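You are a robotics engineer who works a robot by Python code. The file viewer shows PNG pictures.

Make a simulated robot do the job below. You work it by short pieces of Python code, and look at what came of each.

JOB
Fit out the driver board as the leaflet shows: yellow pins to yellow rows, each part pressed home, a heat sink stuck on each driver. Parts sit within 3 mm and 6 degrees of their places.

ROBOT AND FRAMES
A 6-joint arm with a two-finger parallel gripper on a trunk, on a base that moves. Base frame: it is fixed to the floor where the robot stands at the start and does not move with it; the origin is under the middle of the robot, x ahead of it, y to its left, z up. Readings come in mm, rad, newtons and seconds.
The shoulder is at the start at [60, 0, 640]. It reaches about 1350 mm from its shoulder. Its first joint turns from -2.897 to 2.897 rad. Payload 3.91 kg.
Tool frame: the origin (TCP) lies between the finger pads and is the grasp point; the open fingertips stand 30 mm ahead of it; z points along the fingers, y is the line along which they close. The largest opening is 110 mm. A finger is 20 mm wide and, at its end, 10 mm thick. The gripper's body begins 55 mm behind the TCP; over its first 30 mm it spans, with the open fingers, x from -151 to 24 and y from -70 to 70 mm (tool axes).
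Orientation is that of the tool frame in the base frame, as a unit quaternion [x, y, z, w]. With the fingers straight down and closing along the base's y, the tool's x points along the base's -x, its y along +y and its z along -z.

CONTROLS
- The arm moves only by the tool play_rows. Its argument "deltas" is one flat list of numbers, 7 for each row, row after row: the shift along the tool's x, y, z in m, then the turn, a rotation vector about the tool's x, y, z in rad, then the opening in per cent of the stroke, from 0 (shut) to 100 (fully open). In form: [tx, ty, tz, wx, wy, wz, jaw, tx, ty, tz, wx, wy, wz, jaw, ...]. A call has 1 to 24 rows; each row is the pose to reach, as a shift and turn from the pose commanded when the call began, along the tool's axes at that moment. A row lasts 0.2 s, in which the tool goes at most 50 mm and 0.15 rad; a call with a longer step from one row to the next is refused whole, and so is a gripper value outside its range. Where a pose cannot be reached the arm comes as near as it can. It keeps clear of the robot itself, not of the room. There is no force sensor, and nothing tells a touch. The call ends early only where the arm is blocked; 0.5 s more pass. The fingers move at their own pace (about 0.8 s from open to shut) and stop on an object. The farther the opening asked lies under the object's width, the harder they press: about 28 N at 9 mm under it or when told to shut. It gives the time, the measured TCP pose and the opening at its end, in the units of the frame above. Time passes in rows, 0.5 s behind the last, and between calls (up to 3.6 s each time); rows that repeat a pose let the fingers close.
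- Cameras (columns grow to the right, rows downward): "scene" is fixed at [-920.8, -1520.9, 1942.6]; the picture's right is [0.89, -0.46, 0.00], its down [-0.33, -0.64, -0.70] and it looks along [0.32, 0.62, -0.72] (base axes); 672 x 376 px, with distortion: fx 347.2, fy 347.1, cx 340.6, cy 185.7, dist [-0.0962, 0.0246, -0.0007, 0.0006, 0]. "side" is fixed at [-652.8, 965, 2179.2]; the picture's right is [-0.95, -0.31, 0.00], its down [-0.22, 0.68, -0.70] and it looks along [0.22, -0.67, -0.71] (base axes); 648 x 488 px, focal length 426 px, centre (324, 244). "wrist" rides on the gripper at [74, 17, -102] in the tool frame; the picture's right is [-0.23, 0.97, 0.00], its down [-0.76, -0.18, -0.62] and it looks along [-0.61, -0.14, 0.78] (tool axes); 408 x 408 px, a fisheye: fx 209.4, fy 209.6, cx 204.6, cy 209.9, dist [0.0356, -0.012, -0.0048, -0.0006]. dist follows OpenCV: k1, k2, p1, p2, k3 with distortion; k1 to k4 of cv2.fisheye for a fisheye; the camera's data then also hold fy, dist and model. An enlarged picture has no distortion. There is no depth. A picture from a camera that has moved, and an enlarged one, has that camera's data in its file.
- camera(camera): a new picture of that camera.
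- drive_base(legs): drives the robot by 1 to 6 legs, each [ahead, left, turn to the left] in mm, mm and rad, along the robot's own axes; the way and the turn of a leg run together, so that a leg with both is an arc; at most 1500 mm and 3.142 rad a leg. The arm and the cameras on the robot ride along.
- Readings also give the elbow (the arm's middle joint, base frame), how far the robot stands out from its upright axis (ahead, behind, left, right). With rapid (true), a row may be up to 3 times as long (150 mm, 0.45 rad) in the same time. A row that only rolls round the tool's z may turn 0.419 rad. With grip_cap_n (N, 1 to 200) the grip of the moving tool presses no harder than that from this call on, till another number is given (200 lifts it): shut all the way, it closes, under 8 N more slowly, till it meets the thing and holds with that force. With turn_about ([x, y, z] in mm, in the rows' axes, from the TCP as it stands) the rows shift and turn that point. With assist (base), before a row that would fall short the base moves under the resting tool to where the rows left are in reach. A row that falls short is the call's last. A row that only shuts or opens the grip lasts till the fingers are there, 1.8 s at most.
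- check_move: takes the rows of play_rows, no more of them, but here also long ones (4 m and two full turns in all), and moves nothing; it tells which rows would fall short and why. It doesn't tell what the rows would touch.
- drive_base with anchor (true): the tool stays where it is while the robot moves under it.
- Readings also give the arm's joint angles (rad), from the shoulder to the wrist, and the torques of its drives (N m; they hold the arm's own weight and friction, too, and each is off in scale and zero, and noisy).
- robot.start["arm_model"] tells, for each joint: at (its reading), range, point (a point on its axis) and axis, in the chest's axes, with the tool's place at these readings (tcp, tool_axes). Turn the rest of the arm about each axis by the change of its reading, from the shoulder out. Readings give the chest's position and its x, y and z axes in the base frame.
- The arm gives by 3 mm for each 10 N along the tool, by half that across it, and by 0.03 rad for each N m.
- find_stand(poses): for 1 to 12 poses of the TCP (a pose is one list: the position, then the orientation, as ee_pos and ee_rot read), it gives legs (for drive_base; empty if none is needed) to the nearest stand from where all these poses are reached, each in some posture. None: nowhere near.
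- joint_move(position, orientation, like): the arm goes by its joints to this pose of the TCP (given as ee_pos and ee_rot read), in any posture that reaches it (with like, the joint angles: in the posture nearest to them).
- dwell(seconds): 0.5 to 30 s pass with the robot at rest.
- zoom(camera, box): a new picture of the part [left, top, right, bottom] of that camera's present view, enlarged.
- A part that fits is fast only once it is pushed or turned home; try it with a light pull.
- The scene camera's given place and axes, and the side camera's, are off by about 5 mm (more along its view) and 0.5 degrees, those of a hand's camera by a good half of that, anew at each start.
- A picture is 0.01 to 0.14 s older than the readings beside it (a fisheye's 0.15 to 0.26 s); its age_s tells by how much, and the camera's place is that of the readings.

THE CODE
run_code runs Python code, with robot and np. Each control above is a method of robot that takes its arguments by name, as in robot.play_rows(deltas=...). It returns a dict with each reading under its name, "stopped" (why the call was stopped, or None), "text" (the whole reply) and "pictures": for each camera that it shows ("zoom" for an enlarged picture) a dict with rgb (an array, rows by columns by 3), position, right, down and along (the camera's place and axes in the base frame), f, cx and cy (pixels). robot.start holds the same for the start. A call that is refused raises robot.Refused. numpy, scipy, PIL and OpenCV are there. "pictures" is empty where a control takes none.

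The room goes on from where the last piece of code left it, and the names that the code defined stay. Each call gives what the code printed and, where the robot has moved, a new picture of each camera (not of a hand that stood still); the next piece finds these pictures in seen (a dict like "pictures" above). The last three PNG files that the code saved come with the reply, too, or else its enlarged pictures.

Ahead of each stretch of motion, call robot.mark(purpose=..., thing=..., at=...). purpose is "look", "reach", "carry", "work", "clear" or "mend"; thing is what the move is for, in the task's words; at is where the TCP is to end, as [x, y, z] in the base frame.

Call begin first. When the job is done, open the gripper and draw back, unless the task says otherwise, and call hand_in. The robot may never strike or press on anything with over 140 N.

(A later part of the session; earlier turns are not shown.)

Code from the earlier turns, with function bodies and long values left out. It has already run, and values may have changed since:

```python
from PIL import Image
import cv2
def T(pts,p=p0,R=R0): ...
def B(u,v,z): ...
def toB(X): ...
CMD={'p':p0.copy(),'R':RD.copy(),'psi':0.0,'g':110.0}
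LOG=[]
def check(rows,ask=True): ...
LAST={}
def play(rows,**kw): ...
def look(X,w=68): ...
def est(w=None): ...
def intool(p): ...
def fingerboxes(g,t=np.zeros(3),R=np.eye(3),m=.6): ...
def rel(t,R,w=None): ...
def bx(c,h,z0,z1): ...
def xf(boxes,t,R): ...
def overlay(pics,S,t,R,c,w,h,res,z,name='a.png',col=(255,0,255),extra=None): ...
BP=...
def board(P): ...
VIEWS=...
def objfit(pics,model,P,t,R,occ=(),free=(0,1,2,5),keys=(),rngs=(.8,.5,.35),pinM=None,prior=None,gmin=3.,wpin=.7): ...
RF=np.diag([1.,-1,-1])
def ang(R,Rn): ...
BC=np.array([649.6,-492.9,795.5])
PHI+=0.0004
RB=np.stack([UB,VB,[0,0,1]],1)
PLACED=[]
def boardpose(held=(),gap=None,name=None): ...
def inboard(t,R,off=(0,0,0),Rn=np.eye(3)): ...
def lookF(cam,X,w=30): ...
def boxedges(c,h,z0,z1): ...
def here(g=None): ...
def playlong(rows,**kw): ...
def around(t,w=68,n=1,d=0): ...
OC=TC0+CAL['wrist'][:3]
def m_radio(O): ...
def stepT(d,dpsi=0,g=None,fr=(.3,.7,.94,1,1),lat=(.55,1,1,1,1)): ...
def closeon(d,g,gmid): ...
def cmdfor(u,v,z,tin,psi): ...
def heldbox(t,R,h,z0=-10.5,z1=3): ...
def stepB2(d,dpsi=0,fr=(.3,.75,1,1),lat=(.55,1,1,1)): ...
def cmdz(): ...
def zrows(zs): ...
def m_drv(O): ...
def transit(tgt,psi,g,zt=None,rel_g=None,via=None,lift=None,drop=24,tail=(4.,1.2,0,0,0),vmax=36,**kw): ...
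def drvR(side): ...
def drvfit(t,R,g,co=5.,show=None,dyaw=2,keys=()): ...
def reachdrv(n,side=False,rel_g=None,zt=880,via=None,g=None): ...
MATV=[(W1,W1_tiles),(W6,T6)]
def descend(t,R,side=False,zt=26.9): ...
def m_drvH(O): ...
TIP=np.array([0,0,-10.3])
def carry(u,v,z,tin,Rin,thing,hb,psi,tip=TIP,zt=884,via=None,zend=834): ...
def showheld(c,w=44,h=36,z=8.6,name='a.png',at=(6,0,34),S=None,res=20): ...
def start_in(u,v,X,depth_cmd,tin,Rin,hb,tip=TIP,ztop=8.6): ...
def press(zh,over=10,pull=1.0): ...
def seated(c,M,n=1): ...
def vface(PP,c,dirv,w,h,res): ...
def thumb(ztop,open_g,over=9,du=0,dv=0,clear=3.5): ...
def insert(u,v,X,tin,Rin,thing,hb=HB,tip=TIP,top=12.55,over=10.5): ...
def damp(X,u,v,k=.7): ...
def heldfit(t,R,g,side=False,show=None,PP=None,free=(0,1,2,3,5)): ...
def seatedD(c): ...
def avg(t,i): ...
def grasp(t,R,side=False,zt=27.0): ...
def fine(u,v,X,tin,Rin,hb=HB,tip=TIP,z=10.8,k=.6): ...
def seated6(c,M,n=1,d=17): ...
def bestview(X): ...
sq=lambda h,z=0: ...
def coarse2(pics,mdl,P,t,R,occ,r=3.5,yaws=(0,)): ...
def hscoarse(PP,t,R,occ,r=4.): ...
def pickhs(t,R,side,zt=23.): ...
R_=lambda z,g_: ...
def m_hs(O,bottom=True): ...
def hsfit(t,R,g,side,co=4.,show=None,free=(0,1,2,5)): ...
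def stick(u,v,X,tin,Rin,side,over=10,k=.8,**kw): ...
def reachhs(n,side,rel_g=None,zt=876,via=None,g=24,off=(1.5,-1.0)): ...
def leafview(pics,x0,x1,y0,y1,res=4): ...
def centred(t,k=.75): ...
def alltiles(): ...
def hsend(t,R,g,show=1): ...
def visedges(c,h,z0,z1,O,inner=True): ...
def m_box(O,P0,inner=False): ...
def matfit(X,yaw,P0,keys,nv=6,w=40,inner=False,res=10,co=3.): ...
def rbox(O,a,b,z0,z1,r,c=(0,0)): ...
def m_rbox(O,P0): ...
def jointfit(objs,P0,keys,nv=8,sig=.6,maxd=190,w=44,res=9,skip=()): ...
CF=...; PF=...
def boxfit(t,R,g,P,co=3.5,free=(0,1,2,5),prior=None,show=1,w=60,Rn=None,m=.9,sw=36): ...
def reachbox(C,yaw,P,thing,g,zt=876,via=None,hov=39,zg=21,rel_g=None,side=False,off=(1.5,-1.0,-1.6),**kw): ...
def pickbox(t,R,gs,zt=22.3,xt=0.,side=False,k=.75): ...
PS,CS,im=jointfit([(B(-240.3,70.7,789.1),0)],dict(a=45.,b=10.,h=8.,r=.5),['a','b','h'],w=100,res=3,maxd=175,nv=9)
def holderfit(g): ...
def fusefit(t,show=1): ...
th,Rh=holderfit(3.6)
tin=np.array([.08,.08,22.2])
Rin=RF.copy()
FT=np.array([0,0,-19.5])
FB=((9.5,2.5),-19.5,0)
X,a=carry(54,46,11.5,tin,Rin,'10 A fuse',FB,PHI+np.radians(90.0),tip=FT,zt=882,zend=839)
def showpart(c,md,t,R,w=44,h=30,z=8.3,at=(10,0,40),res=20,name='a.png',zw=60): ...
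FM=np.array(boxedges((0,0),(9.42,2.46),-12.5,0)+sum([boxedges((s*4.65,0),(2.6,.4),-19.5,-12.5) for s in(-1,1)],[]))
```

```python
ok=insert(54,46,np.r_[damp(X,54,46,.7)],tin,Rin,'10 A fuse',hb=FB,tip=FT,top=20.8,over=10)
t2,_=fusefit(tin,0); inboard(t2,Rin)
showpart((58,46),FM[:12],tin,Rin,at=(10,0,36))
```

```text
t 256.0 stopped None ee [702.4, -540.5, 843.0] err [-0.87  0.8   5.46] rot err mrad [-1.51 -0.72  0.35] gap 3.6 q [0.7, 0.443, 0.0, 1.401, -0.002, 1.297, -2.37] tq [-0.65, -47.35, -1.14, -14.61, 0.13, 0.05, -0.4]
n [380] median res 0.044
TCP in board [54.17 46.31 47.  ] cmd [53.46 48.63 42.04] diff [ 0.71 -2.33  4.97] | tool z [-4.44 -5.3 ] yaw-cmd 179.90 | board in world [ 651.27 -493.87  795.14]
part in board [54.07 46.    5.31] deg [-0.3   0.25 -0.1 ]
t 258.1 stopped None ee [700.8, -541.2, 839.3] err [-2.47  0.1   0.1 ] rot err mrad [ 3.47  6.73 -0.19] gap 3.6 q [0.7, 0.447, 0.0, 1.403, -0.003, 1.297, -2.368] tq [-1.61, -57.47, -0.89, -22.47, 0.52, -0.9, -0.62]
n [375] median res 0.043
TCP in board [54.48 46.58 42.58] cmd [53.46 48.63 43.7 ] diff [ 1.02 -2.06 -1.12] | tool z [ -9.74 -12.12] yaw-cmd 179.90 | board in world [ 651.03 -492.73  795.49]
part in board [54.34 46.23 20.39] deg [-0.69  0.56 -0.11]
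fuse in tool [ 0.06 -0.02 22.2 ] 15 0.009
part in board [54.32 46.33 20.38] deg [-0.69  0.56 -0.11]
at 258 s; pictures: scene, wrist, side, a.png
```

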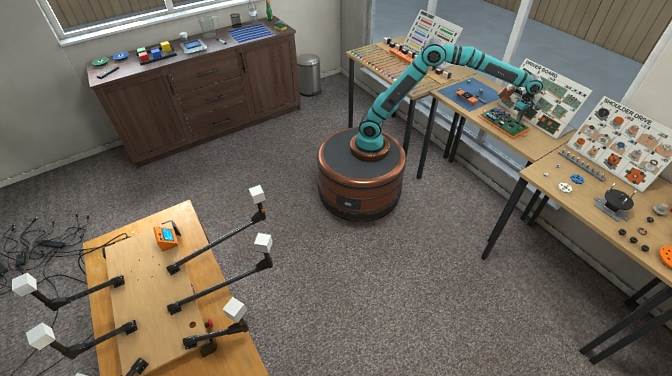

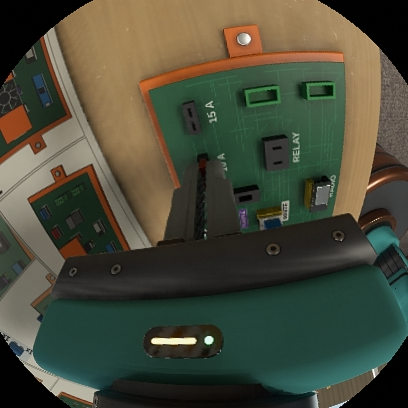

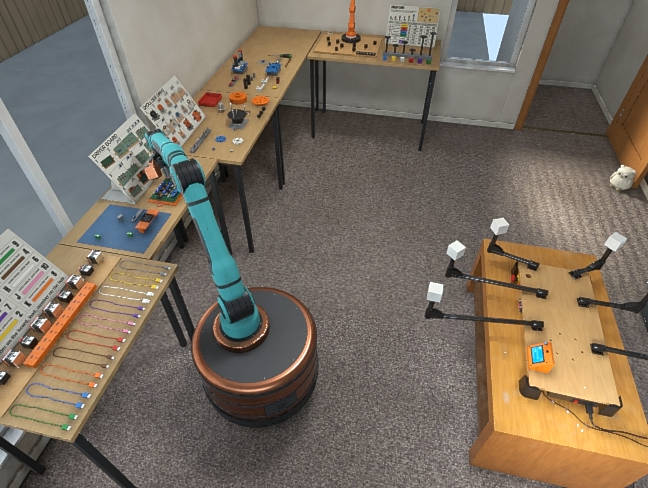

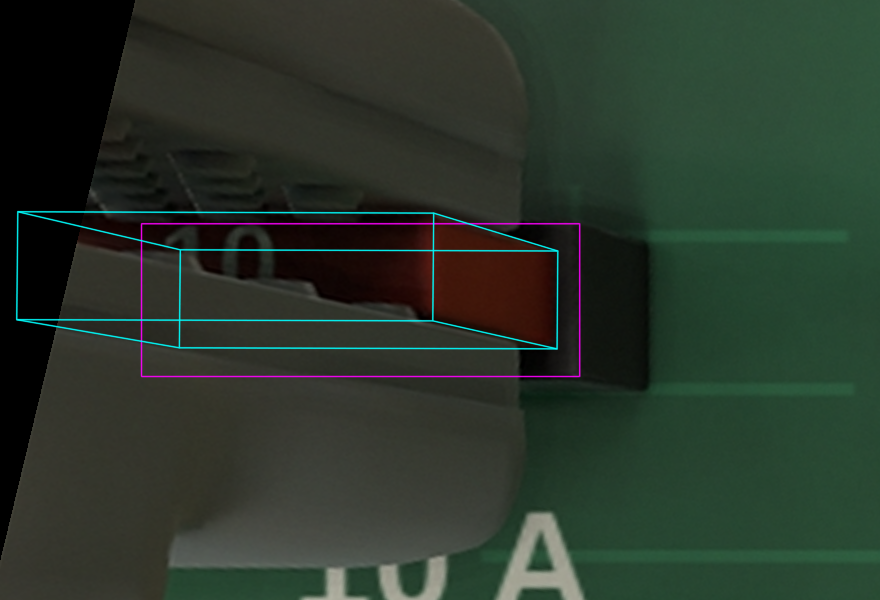

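```python
PLACED.append(bx((54,46),(9.7,2.8),8.3,21))
t,R=reachbox(CF[1],0,PF,'15 A fuse',16,rel_g=16,zt=878)
print(rel(CF[1],RB)[0]); MATV.append((LAST['w'],alltiles()))
```

```text
rows 19 max step 30.8 mm 0.000 rad leaflet {'body': 76, 'box': 84, 'cam': 120, 'wrist': 94}
t 262.3 stopped None ee [692.8, -221.9, 840.4] err [-2.66  2.07  1.5 ] rot err mrad [-0.28  1.37 -1.68] gap 15.7 q [0.337, 0.169, 0.0, 1.794, 0.0, 1.178, -2.007] tq [0.94, -38.39, 0.0, -18.63, 0.1, -0.18, -0.58]
part in tool [ 0.58  0.85 38.76] deg [0.   0.   0.09] 58 0.017 sd [0.14 0.03 0.26 0.  ]
[-0.22  1.41 39.51]
at 262 s; pictures: scene, wrist, side, a.png
```

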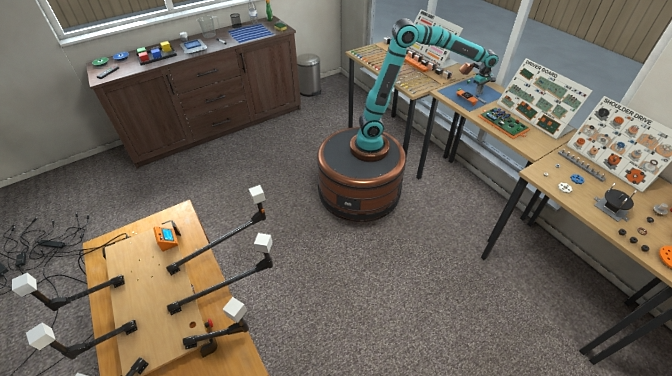

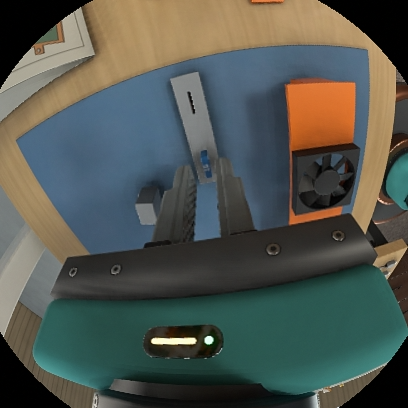

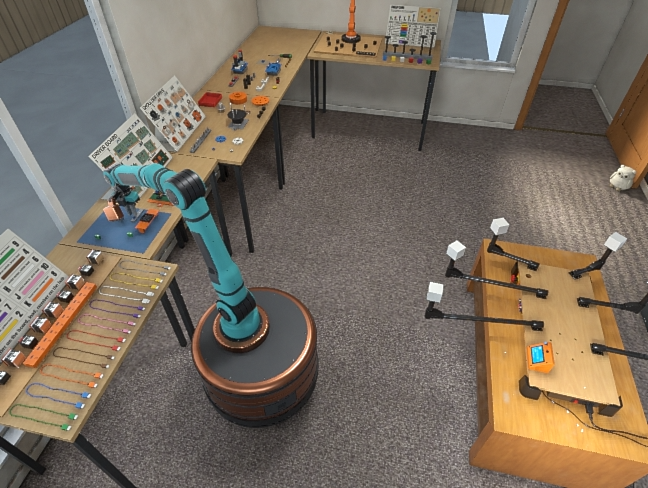

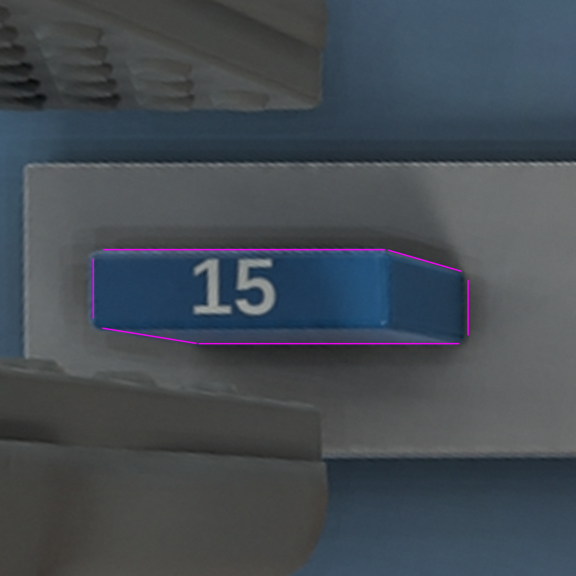

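```python
r=pickbox(np.array([.3,.8,39.2]),R,[11,7,3.5,0],xt=.5)
def holderfit(g,xs=(38,10,-25),fz=(-24,)):
    t,R=rel(CS[0],RB); PP=[intool(look(T(t+R@[x,0,0],*est()),60)) for x in xs]; occ=fingerboxes(g,m=1)+xf([bx((x,0),(10,3),0,13) for x in fz],t,R); O=R.T@(OC-t); md=m_rbox(O,PS)
    t,R=coarse2(PP,md,PS,t,R,occ,r=2.5); t,R,i=objfit(PP,md,PS,t,R,occ,free=(0,1,2,5),rngs=(.8,.5,.35)); print('strip',t,ang(R,RF),i['n'],i['med'],i['sd'])
    overlay(PP,md(PS)[0],t,R,(10,0),90,40,10,0,'b.png'); return t,R
th,Rh=holderfit(3.6,xs=(38,15,-10)); fs=th+Rh@RB.T@(CF[1]-CS[0]); fa=rel(CF[1],RB)[0]; print('fuse by strip',fs,'by arm',fa)
tin,Rin=fusefit([fs[0],0,.6*fs[2]+.4*fa[2]])
```

```text
t 264.8 stopped None ee [693.8, -222.7, 823.9] err [-1.04  1.18  1.9 ] rot err mrad [-2.25 -2.81  0.36] gap 3.7 q [0.339, 0.178, 0.0, 1.819, 0.0, 1.14, -2.009] tq [1.68, -38.79, -1.21, -18.06, -0.06, -0.01, -0.49]
strip [23.3  0.6 32.5] [-0.15 -0.14 -0.01] 40 0.008393333062858548 [0.01 0.02 0.15 0.  ]
fuse by strip [-0.57  0.35 20.01] by arm [-1.29  0.79 20.4 ]
fuse in tool [-0.32  0.13 20.16] 15 0.026
at 265 s; pictures: scene, wrist, side, b.png, a.png
```

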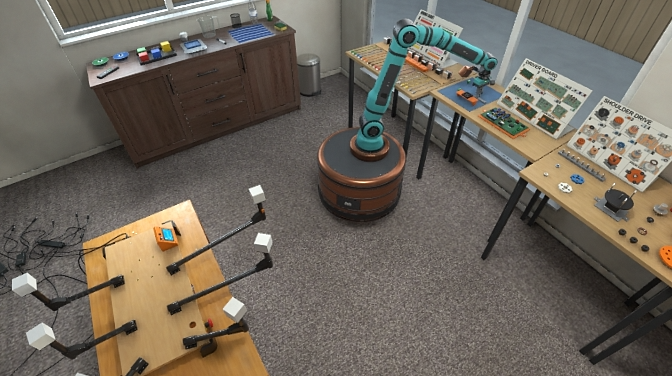

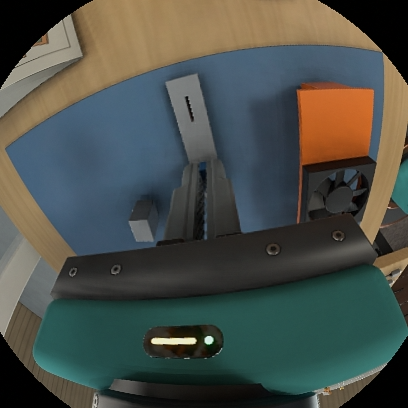

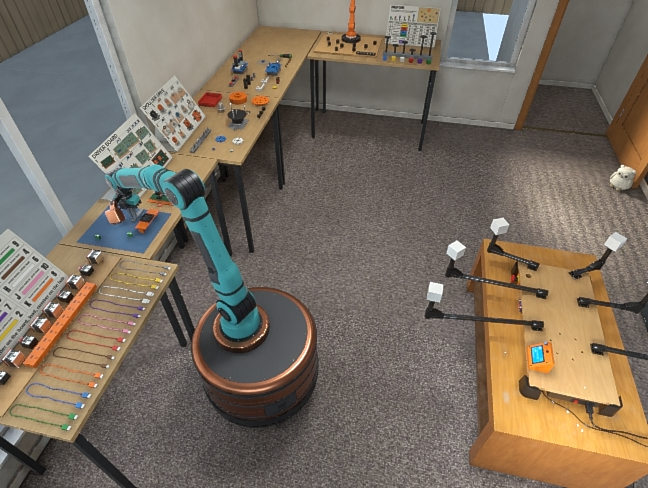

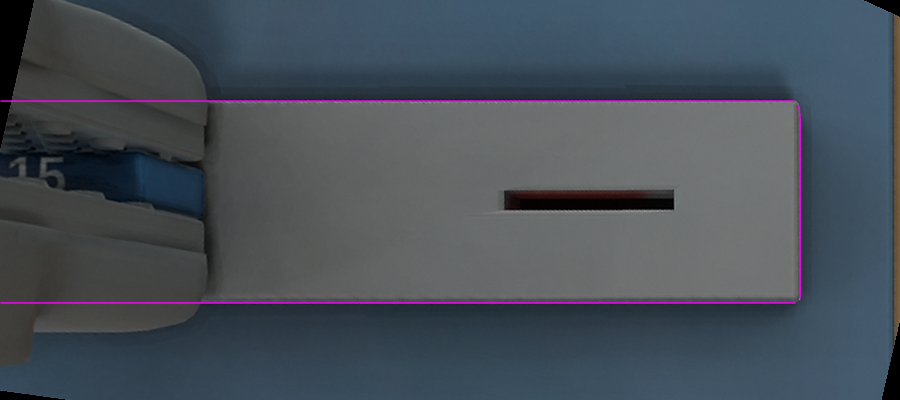

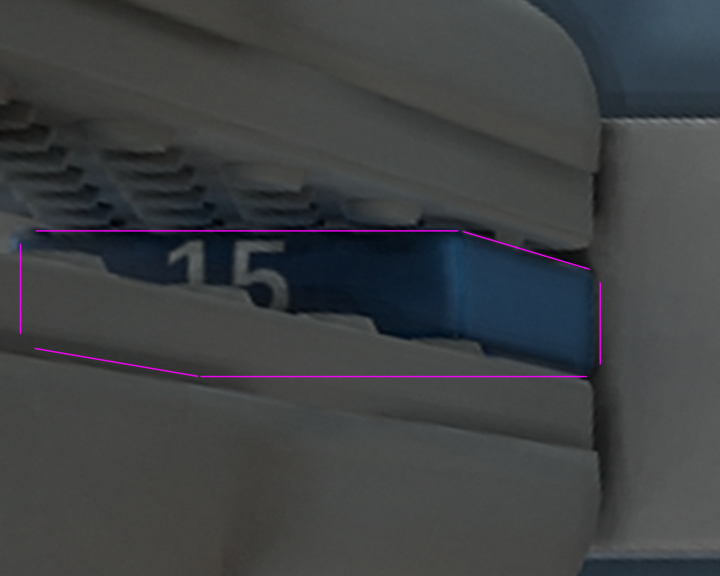

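```python
tin=np.array([-.6,.1,20.1]); DIFF=np.array([0.6,-2.4,1.0])
rows=transit(cmdfor(94,46,11.5,tin+Rin@FT,PHI+np.pi/2),PHI+np.pi/2,0,zt=882,lift=20); print(np.round([toB(x[:3]) for x in rows[:5]],1))
def carry(u,v,z,tin,Rin,thing,hb,psi,tip=TIP,zt=884,via=None,zend=834,**kw):
    rows=transit(cmdfor(u,v,z,tin+Rin@tip,psi),psi,CMD['g'],zt=zt,via=via,**kw); c=check(rows,False); assert c>8
    robot.mark(purpose='carry',thing=thing,at=[float(x) for x in B(u,v,zend)])
    r=playlong(rows); V=boardpose(heldbox(tin,Rin,*hb)); return inboard(tin,Rin,tip)
X,a=carry(94,46,11.5,tin,Rin,'15 A fuse',FB,PHI+np.radians(90.05),tip=FT,zt=882,zend=837,lift=20)
t2,_=fusefit(tin,0)
showpart((98,46),FM,tin,Rin)
```

```text
[[-263.2   71.6  828.6]
 [-263.1   71.6  846.7]
 [-253.7   70.9  871.5]
 [-224.7   69.1  882. ]
 [-192.2   67.   882. ]]
rows 20 max step 32.6 mm 0.000 rad leaflet {'body': 75, 'box': 87, 'cam': 115, 'wrist': 89}
t 268.9 stopped None ee [707.6, -580.5, 845.9] err [0.46 1.16 0.3 ] rot err mrad [-0.44 -3.55 -0.17] gap 3.7 q [0.733, 0.492, 0.0, 1.316, 0.0, 1.328, -2.403] tq [1.33, -56.96, -0.8, -19.43, -0.03, 0.01, -0.65]
n [231] median res 0.054
TCP in board [94.46 46.78 51.87] cmd [94.  48.5 50.1] diff [ 0.46 -1.72  1.77] | tool z [3.3  4.73] yaw-cmd 179.90 | board in world [ 651.27 -492.62  794.17]
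part in board [93.99 46.87 12.27] deg [ 0.27 -0.19 -0.05]
fuse in tool [-0.51  0.15 20.1 ] 15 0.028
at 269 s; pictures: scene, wrist, side, a.png
```

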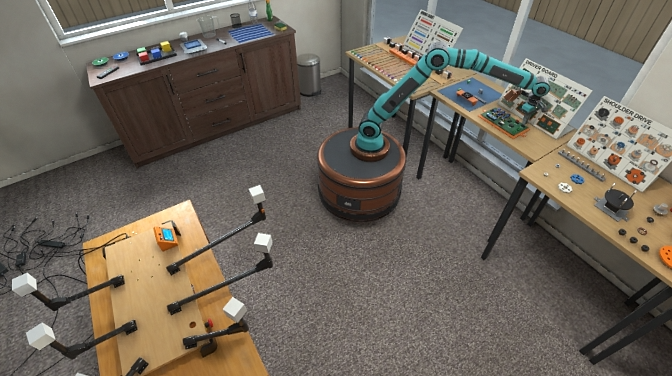

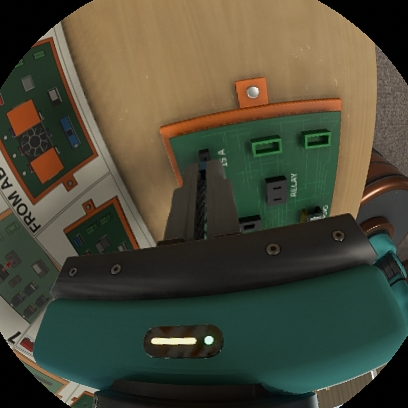

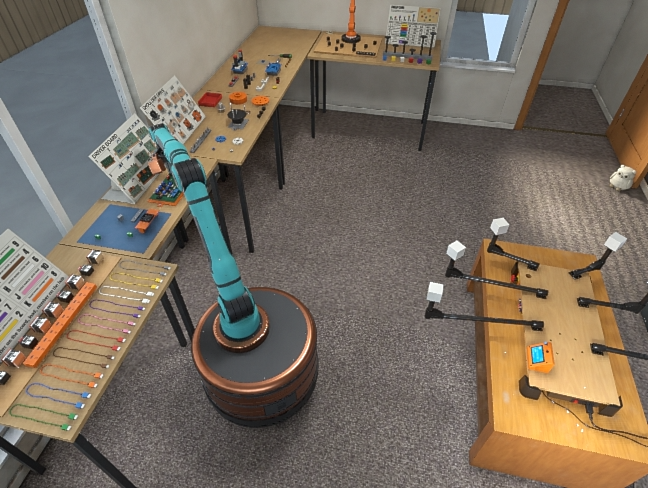

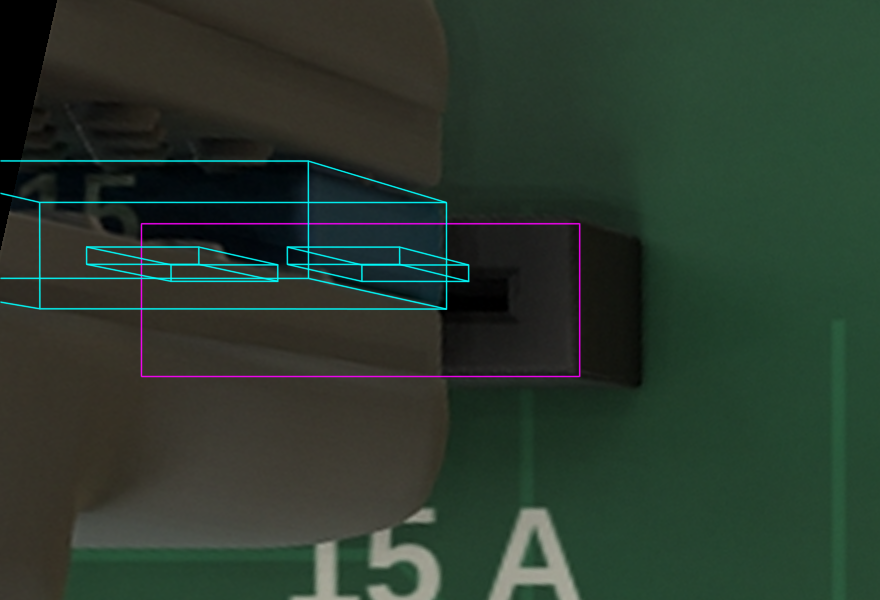

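```python
X=np.array([94.05,46.7,12.27])
ok=insert(94,46,np.r_[damp(X,94,46,.7)],tin,Rin,'15 A fuse',hb=FB,tip=FT,top=20.6,over=9.8)
t2,_=fusefit(tin,0); inboard(t2,Rin)
showpart((98,46),FM[:12],tin,Rin,at=(10,0,36))
```

```text
t 270.6 stopped None ee [705.5, -580.8, 840.0] err [-1.15  0.87  5.57] rot err mrad [-6.23 -9.4  -1.96] gap 3.7 q [0.735, 0.492, 0.0, 1.328, 0.003, 1.311, -2.405] tq [2.12, -47.01, -0.26, -12.15, -0.55, 0.45, -0.62]
n [221] median res 0.059
TCP in board [94.71 45.76 45.73] cmd [93.96 48.01 38.93] diff [ 0.74 -2.25  6.8 ] | tool z [ 3.71 11.03] yaw-cmd 179.90 | board in world [ 650.85 -492.17  792.83]
part in board [94.26 46.09  6.13] deg [ 0.63 -0.21 -0.05]
t 272.8 stopped None ee [705.4, -579.8, 837.8] err [-1.25  1.87  0.9 ] rot err mrad [ 2.15 -2.03 -1.07] gap 3.7 q [0.735, 0.496, 0.0, 1.328, 0.002, 1.314, -2.405] tq [2.81, -56.72, -0.63, -19.75, -0.28, -0.42, -0.57]
n [215] median res 0.056
TCP in board [94.75 46.05 41.58] cmd [93.96 48.01 41.4 ] diff [ 0.79 -1.96  0.18] | tool z [-2.77  3.52] yaw-cmd 179.94 | board in world [ 650.25 -491.67  794.52]
part in board [94.09 46.02 21.49] deg [ 0.2   0.16 -0.01]
fuse in tool [-0.59  0.06 20.1 ] 15 0.035
part in board [94.1  46.06 21.49] deg [ 0.2   0.16 -0.01]
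at 273 s; pictures: scene, wrist, side, a.png
```

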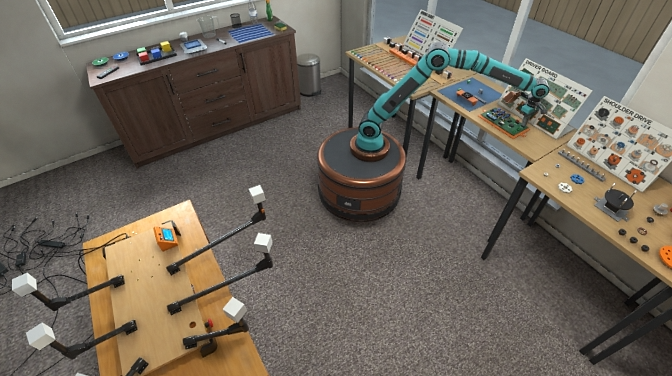

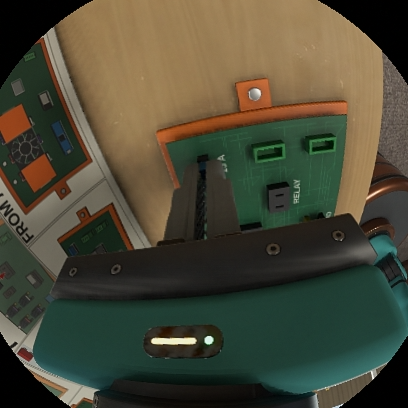

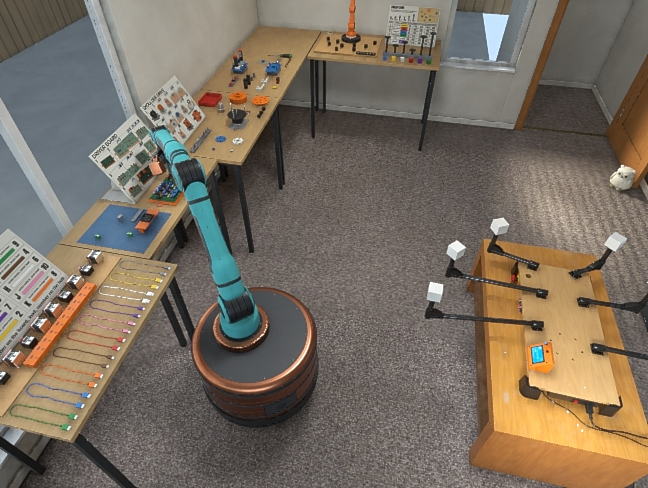

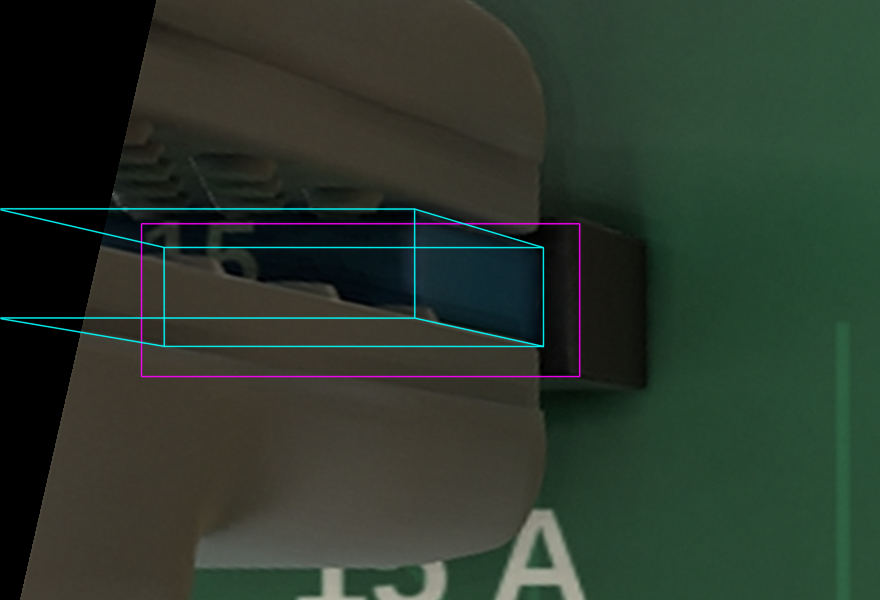

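```python
print([(l['ee'][2],round(l['t'][2],1)) for l in LOG[-8:]])
robot.mark(purpose='clear',thing='15 A fuse',at=[float(x) for x in B(94,46,839)])
h=here(16); r=play([h,h])
V=boardpose(heldbox(tin,Rin,*FB))
t,R=boxfit(V['t']+V['R']@[94,46,21],RF,r['finger_gap'],PF,co=1.5); inboard(t,R)
showpart((96,46),FM[:12],t,R,at=(8,0,36),name='b.png')
```

```text
[(np.float64(848.3), np.float64(848.6)), (np.float64(843.0), np.float64(842.7)), (np.float64(839.3), np.float64(838.6)), (np.float64(840.4), np.float64(841.0)), (np.float64(823.9), np.float64(821.9)), (np.float64(845.9), np.float64(845.7)), (np.float64(840.0), np.float64(838.8)), (np.float64(837.8), np.float64(836.1))]
t 273.6 stopped None ee [705.6, -581.7, 838.2] err [-1.05 -0.03  1.3 ] rot err mrad [ 2.71 -0.39  1.76] gap 16.0 q [0.735, 0.497, 0.0, 1.325, 0.002, 1.319, -2.405] tq [1.06, -58.36, -0.58, -19.36, -0.27, -0.01, -0.66]
n [235] median res 0.036
TCP in board [95.77 46.   42.96] cmd [93.96 48.01 41.4 ] diff [ 1.81 -2.01  1.56] | tool z [-10.21   3.52] yaw-cmd 179.84 | board in world [ 650.46 -491.91  793.6 ]
part in tool [-0.95  0.1  20.72] deg [ 0.    0.   -0.22] 58 0.017 sd [0.11 0.03 0.21 0.  ]
part in board [94.62 45.98 22.25] deg [0.2  0.58 0.11]
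at 274 s; pictures: scene, wrist, side, a.png, b.png
```

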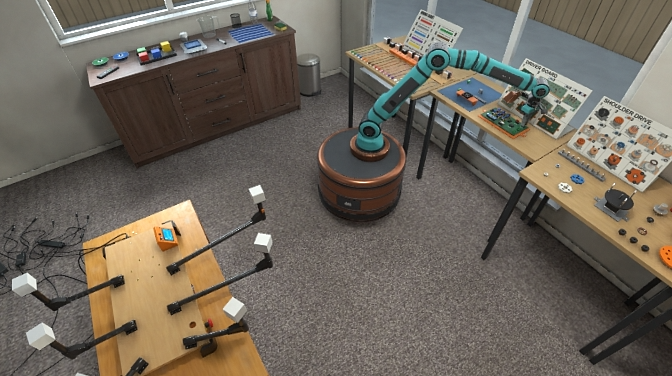

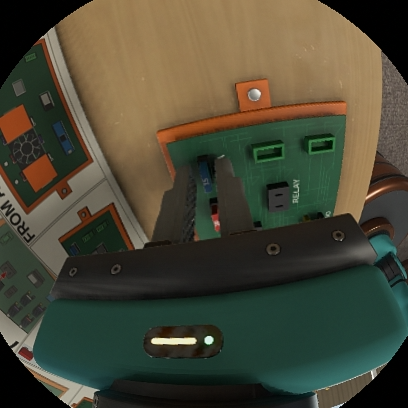

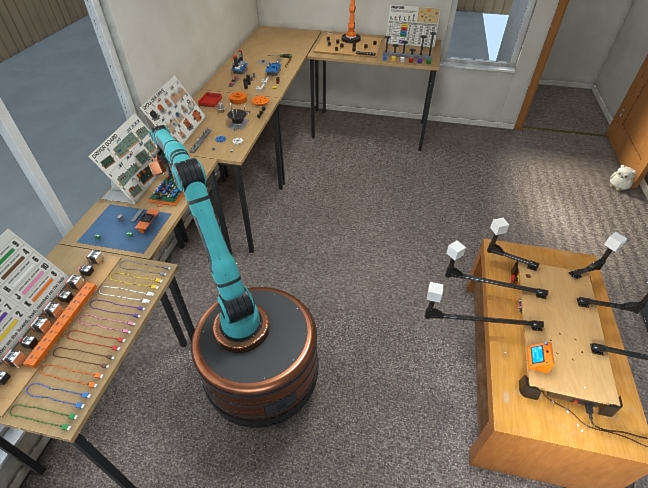

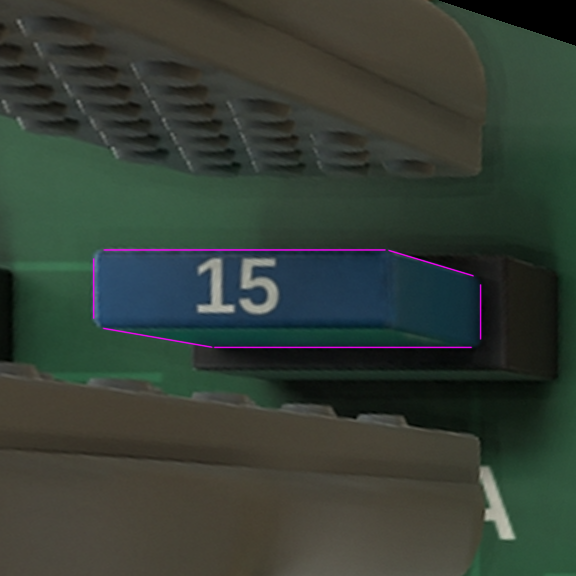

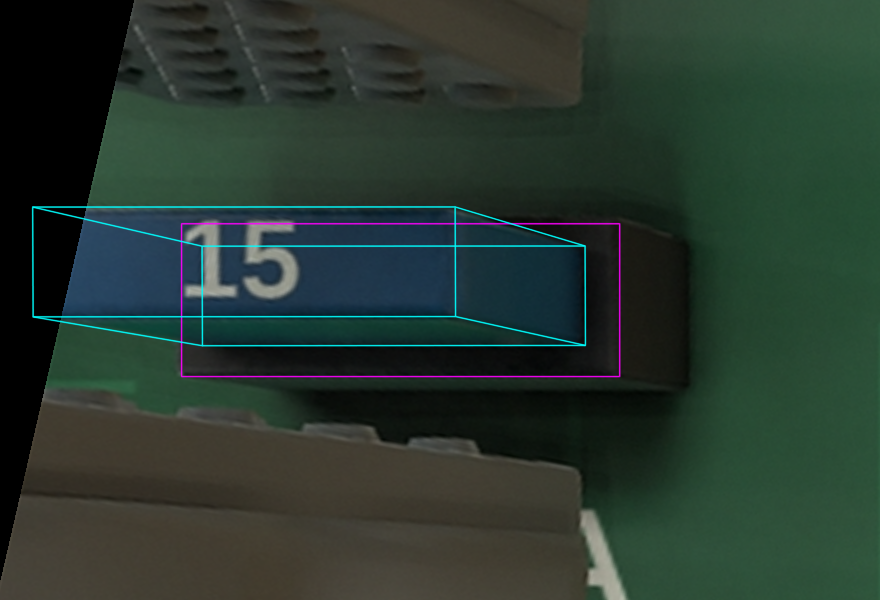

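```python
for k,(w_,tl) in zip((0,1),MATV[-2:]):
    pics=[intool(q) for q in tl]; tt,RR=est(w_); occ=fingerboxes(16,m=1)
    t=RR.T@(CS[0]-tt); R=RR.T@RB; O=R.T@(OC-t); md=m_rbox(O,PS); oc=occ+xf([bx((x,0),(10,3),0,13) for x in(-24,24)],t,R)
    t,R=coarse2(pics,md,PS,t,R,oc,r=2.5); ts,Rs,i=objfit(pics,md,PS,t,R,oc,free=(0,1,2,5),rngs=(.8,.5,.35))
    t=ts+Rs@RB.T@(CF[k]-CS[0]); md=m_rbox(Rs.T@(OC-t),PF); tf,Rf,j=objfit(pics,md,PF,t,Rs,occ,free=(0,1,2,5),rngs=(.8,.5,.35))
    print('strip',ts,i['n'],i['sd'],'fuse rel. strip',Rs.T@(tf-ts),'arm',RR.T@(CS[0]-tt))
def seatfit(c,P,PSk,ztop,R=None,show='a.png',held=(),w=40):
    V=VIEWS['now']; R=rel(BC,RB)[1] if R is None else R; occ=fingerboxes(LAST['r']['finger_gap'],m=1)+list(held)
    ts=V['t']+V['R']@np.r_[c,PSk['h']]; tp=V['t']+V['R']@np.r_[c,ztop]; PP=around((ts+tp)/2,64)
    md=m_rbox(R.T@(OC-tp),P); tp,Rp,i=objfit(PP,md,P,tp,R,occ,free=(0,1,2,5),rngs=(.9,.5,.35))
    ms=m_rbox(R.T@(OC-ts),PSk); oc=occ+xf([bx((0,0),(P['a']+.3,P['b']+.3),-P['h'],.3)],tp,Rp)
    ts,Rs,j=objfit(PP,ms,PSk,ts,R,oc,free=(0,1,2,5),rngs=(.8,.5,.35))
    print(c,'part rel. socket top',Rs.T@(tp-ts),'n',i['n'],j['n'],'sd',i['sd'][:3],j['sd'][:3],'socket',ts)
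    if show: overlay(PP,ms(PSk)[0],ts,Rs,(0,0),w,w*.7,800//w,0,show,extra=((md(P)[0]@Rp.T+tp)-ts)@Rs)
    return tp,ts
PKF=dict(a=11.,b=3.85,h=8.3,r=.3)
seatfit((94,46),PF,PKF,21); 
```

```text
strip [-27.39  -0.45  50.74] 35 [0.08 0.04 0.23 0.  ] fuse rel. strip [26.54 -0.05 12.94] arm [-25.17  -0.77  51.5 ]
strip [24.14  0.75 51.63] 55 [0.01 0.01 0.03 0.  ] fuse rel. strip [-23.96   0.07  12.08] arm [23.68  1.57 51.95]
(94, 46) part rel. socket top [-0.87  0.22 10.72] n 58 40 sd [0.1  0.02 0.19] [0.33 0.07 0.77] socket [-0.08  0.26 31.59]
at 274 s; pictures: a.png
```

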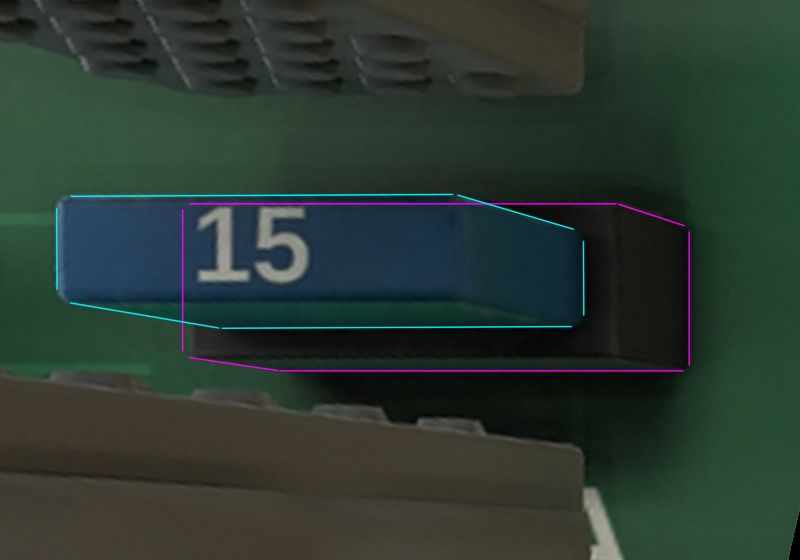

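```python
PLACED.append(bx((94,46),(9.7,2.8),8.3,21))
PRl,CR,im=jointfit([(B(-289.3,127.3,812.8),-9)],dict(a=11.1,b=7.6,h=25.,r=.7),['a','b','h','r'],w=50,res=6,nv=12,skip=[(0,0)]); Image.fromarray(im).save('a.png')
PT,CT,im=jointfit([(B(-377.3,29,802.6),0),(B(-423,165.5,802.6),0)],dict(a=5.6,b=10.2,h=14.,r=.6),['a','b','h','r'],w=44,res=7,nv=6,maxd=215); Image.fromarray(im).save('b.png')
a_=lookF('side',B(-289,127,800),40); b_=lookF('scene',B(-289,127,800),40)
Image.fromarray(np.vstack([cv2.resize(a_['rgb'],(672,506)),b_['rgb']])).save('c.png')
```

```text
{'a': 11.29, 'b': 7.69, 'h': 25.87, 'r': 0.69} med 0.010782968643646041
 at [-288.32  127.47  813.11] yaw [-9.18 -9.09 -9.24 -9.03 -9.04 -9.08 -9.16 -9.11 -9.18 -9.23 -9.18] dev [0.62 0.53 0.96]
{'a': 5.88, 'b': 10.39, 'h': 15.27, 'r': 0.65} med 0.010081763964848917
 at [-377.28   28.91  802.74] yaw [ 0.12  0.04 -0.04 -0.07  0.22  0.2 ] dev [0.52 0.27 0.33]
 at [-423.38  166.42  802.3 ] yaw [-0.49  0.25  0.31  0.6  -1.09] dev [0.16 1.19 1.54]
at 274 s; pictures: a.png, b.png, c.png
```

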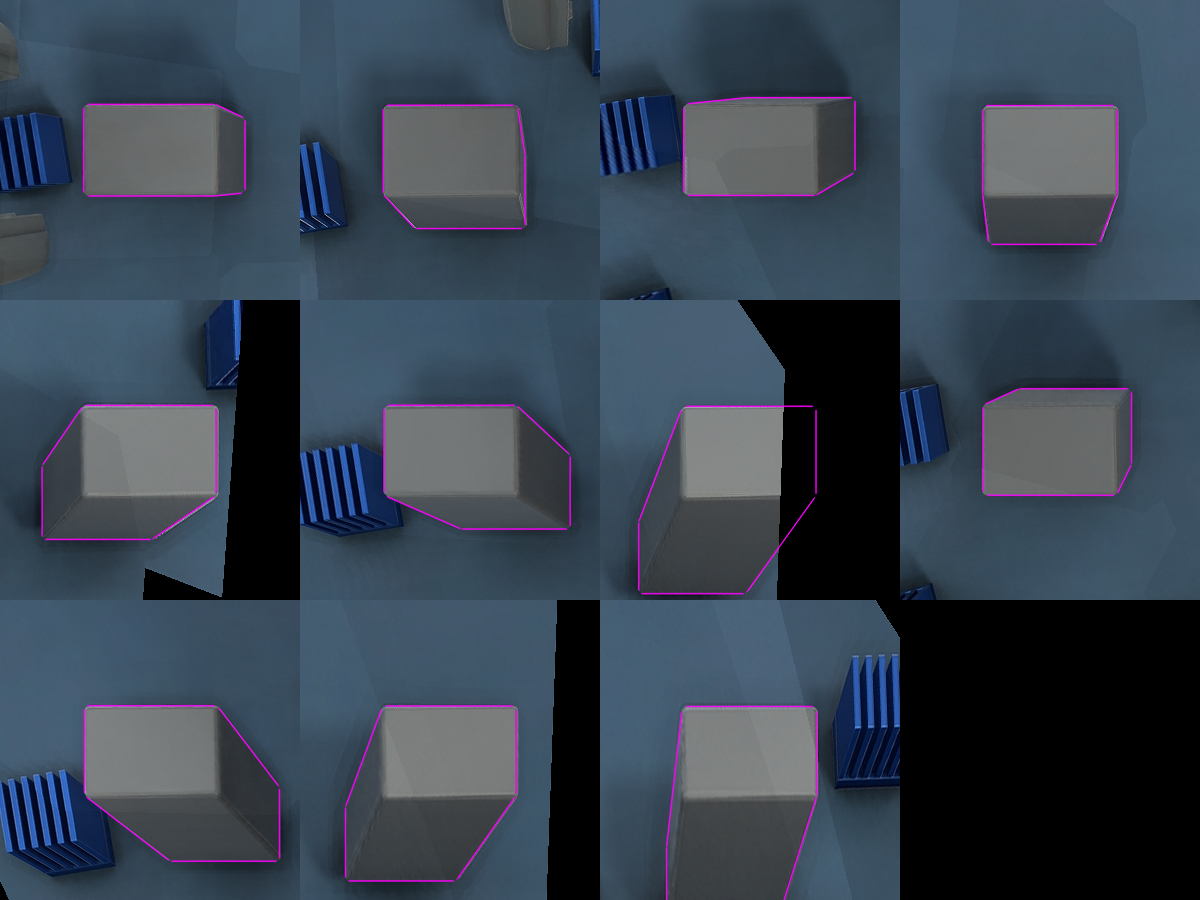

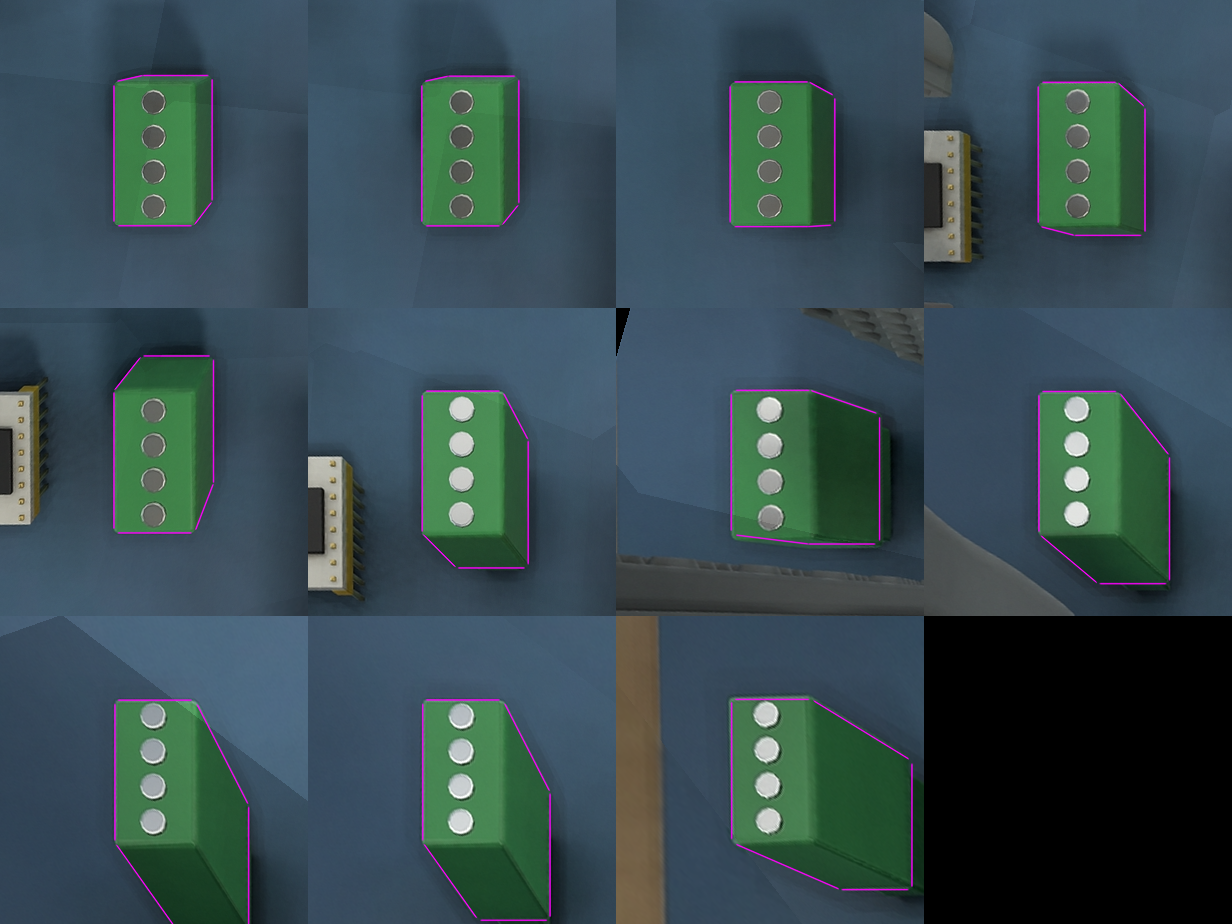

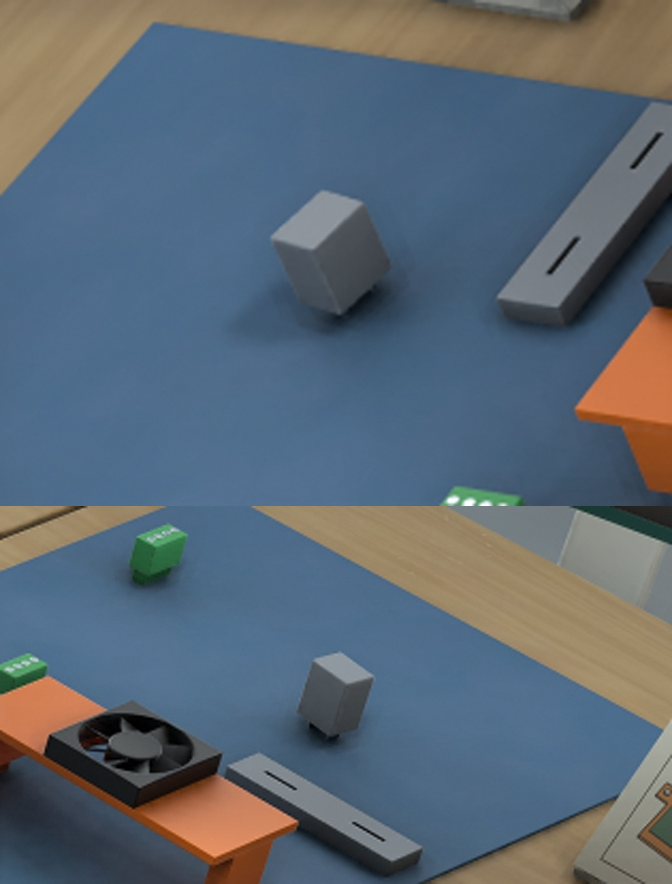

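```python
t,R=reachbox(CR[0],-9.13,PRl,'relay',26,zt=882,hov=36,zg=11,w=68,sw=50)
print(rel(CR[0],RB)[0]); MATV.append((LAST['w'],alltiles()))
```

```text
rows 20 max step 31.6 mm 0.013 rad leaflet {'body': 45, 'box': 57, 'cam': 83, 'wrist': 60}
t 277.9 stopped None ee [746.6, -193.7, 849.5] err [-2.91  0.71  1.99] rot err mrad [-2.34  1.89 -3.99] gap 26.1 q [0.276, 0.232, 0.0, 1.696, -0.002, 1.213, -1.782] tq [0.88, -40.55, -0.5, -19.42, 0.01, 0.01, -0.52]
part in tool [ 0.36 -0.63 35.13] deg [ 0.    0.   -0.22] 81 0.01 sd [0.03 0.01 0.08 0.  ]
[-0.92 -1.09 34.43]
at 278 s; pictures: scene, wrist, side, a.png
```

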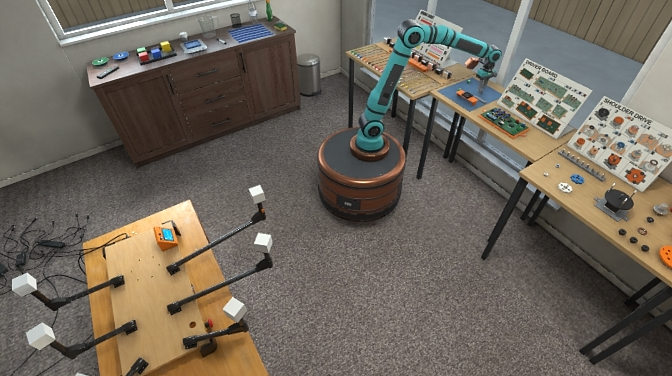

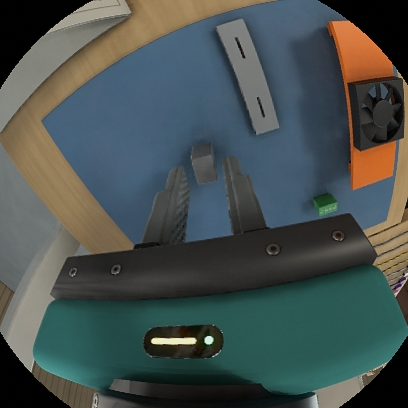

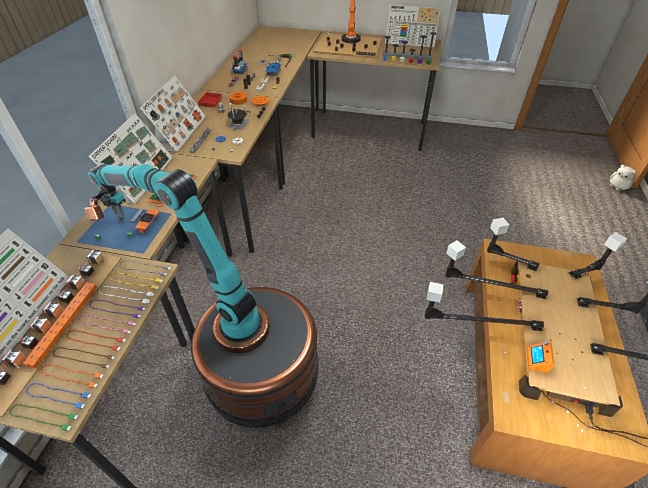

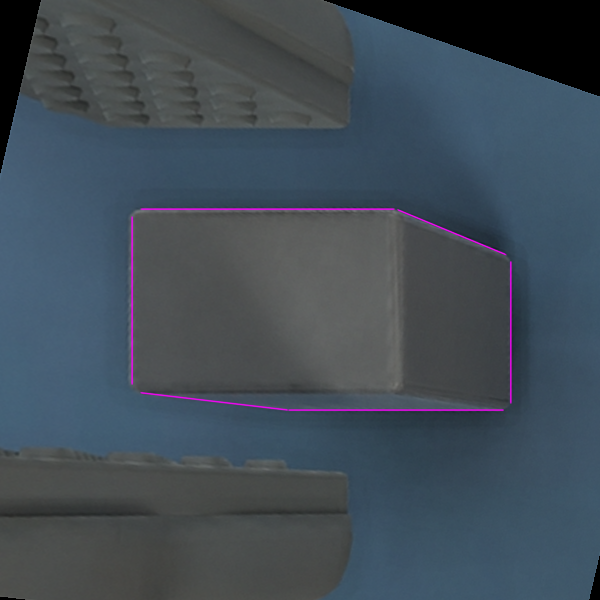

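```python
d=t-[0,0,11.5]; d[:2]*=.75
rows=stepT(d,0,fr=(.15,.45,.75,.94,1,1,1,1,1),lat=(.5,1,1,1,1,1,1,1,1)); rows[5:,4]=[20,16.5,13,4]
r=play(rows)
tin,Rin=boxfit([0,0,11],RF,r['finger_gap'],PRl,co=2.,m=-.3,w=76,sw=50); print(rel(CR[0],RB)[0])
```

```text
t 280.2 stopped None ee [749.1, -194.5, 825.5] err [-0.86  0.2   1.62] rot err mrad [-0.8  -0.51 -4.33] gap 14.6 q [0.276, 0.246, 0.0, 1.724, 0.0, 1.168, -1.782] tq [1.14, -40.94, 0.01, -17.34, -0.27, 0.04, -0.4]
part in tool [-1.07 -0.13 11.21] deg [0.   0.   0.32] 59 0.029 sd [0.04 0.03 0.08 0.  ]
[-0.06  0.9  11.49]
at 280 s; pictures: scene, wrist, side, a.png
```

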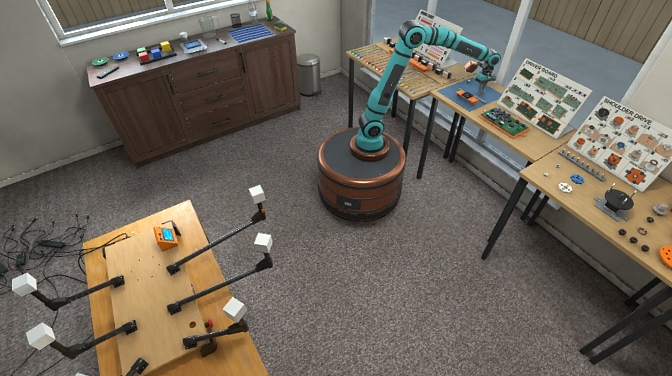

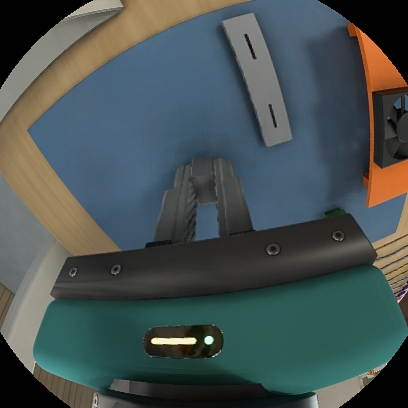

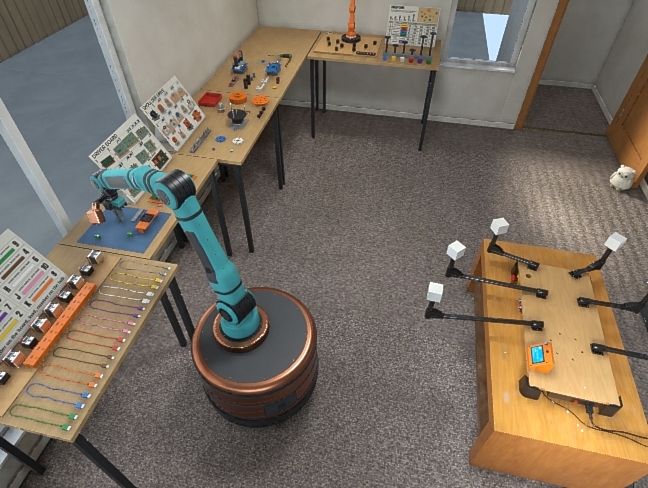

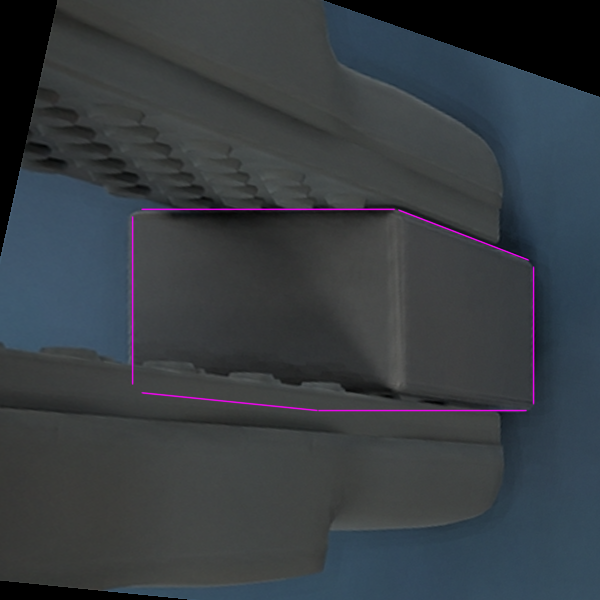

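```python
tin=np.array([-1.07,.05,11.25]); Rin=RF.copy(); RT=np.array([0,0,-31.8]); RBX=((11.3,7.7),-31.8,0)
DIFF=np.array([0.6,-2.25,1.2])
X,a=carry(56,-8,11.5,tin,Rin,'relay',RBX,PHI+np.radians(90.1),tip=RT,zt=886,zend=841)
RM=np.array(boxedges((0,0),(11.29,7.69),-25.87,0))
t2,R2=boxfit(tin,RF,14.6,PRl,co=0,m=-.3,w=76,show=0)
showpart((58,-8),RM,tin,Rin,w=48,h=34,z=8.6,at=(8,0,32),zw=70,res=18)
```

```text
rows 21 max step 31.0 mm 0.014 rad leaflet {'body': 53, 'box': 73, 'cam': 75, 'wrist': 59}
t 284.5 stopped None ee [646.7, -549.8, 850.4] err [-2.8  -0.14  1.55] rot err mrad [ 4.64  0.16 -3.38] gap 14.6 q [0.752, 0.38, 0.0, 1.482, 0.003, 1.279, -2.423] tq [0.91, -50.68, -0.73, -19.43, -0.03, 0.05, -0.66]
n [240] median res 0.048
TCP in board [56.96 -8.02 54.49] cmd [56.47 -5.7  53.35] diff [ 0.49 -2.32  1.14] | tool z [-6.46 -1.63] yaw-cmd 179.74 | board in world [ 652.06 -492.85  795.41]
part in board [55.61 -8.14 11.45] deg [-0.09  0.37 -0.16]
part in tool [-0.58  0.18 10.04] deg [ 0.   0.  -0.2] 57 0.031 sd [0.04 0.02 0.07 0.  ]
at 285 s; pictures: scene, wrist, side, a.png
```

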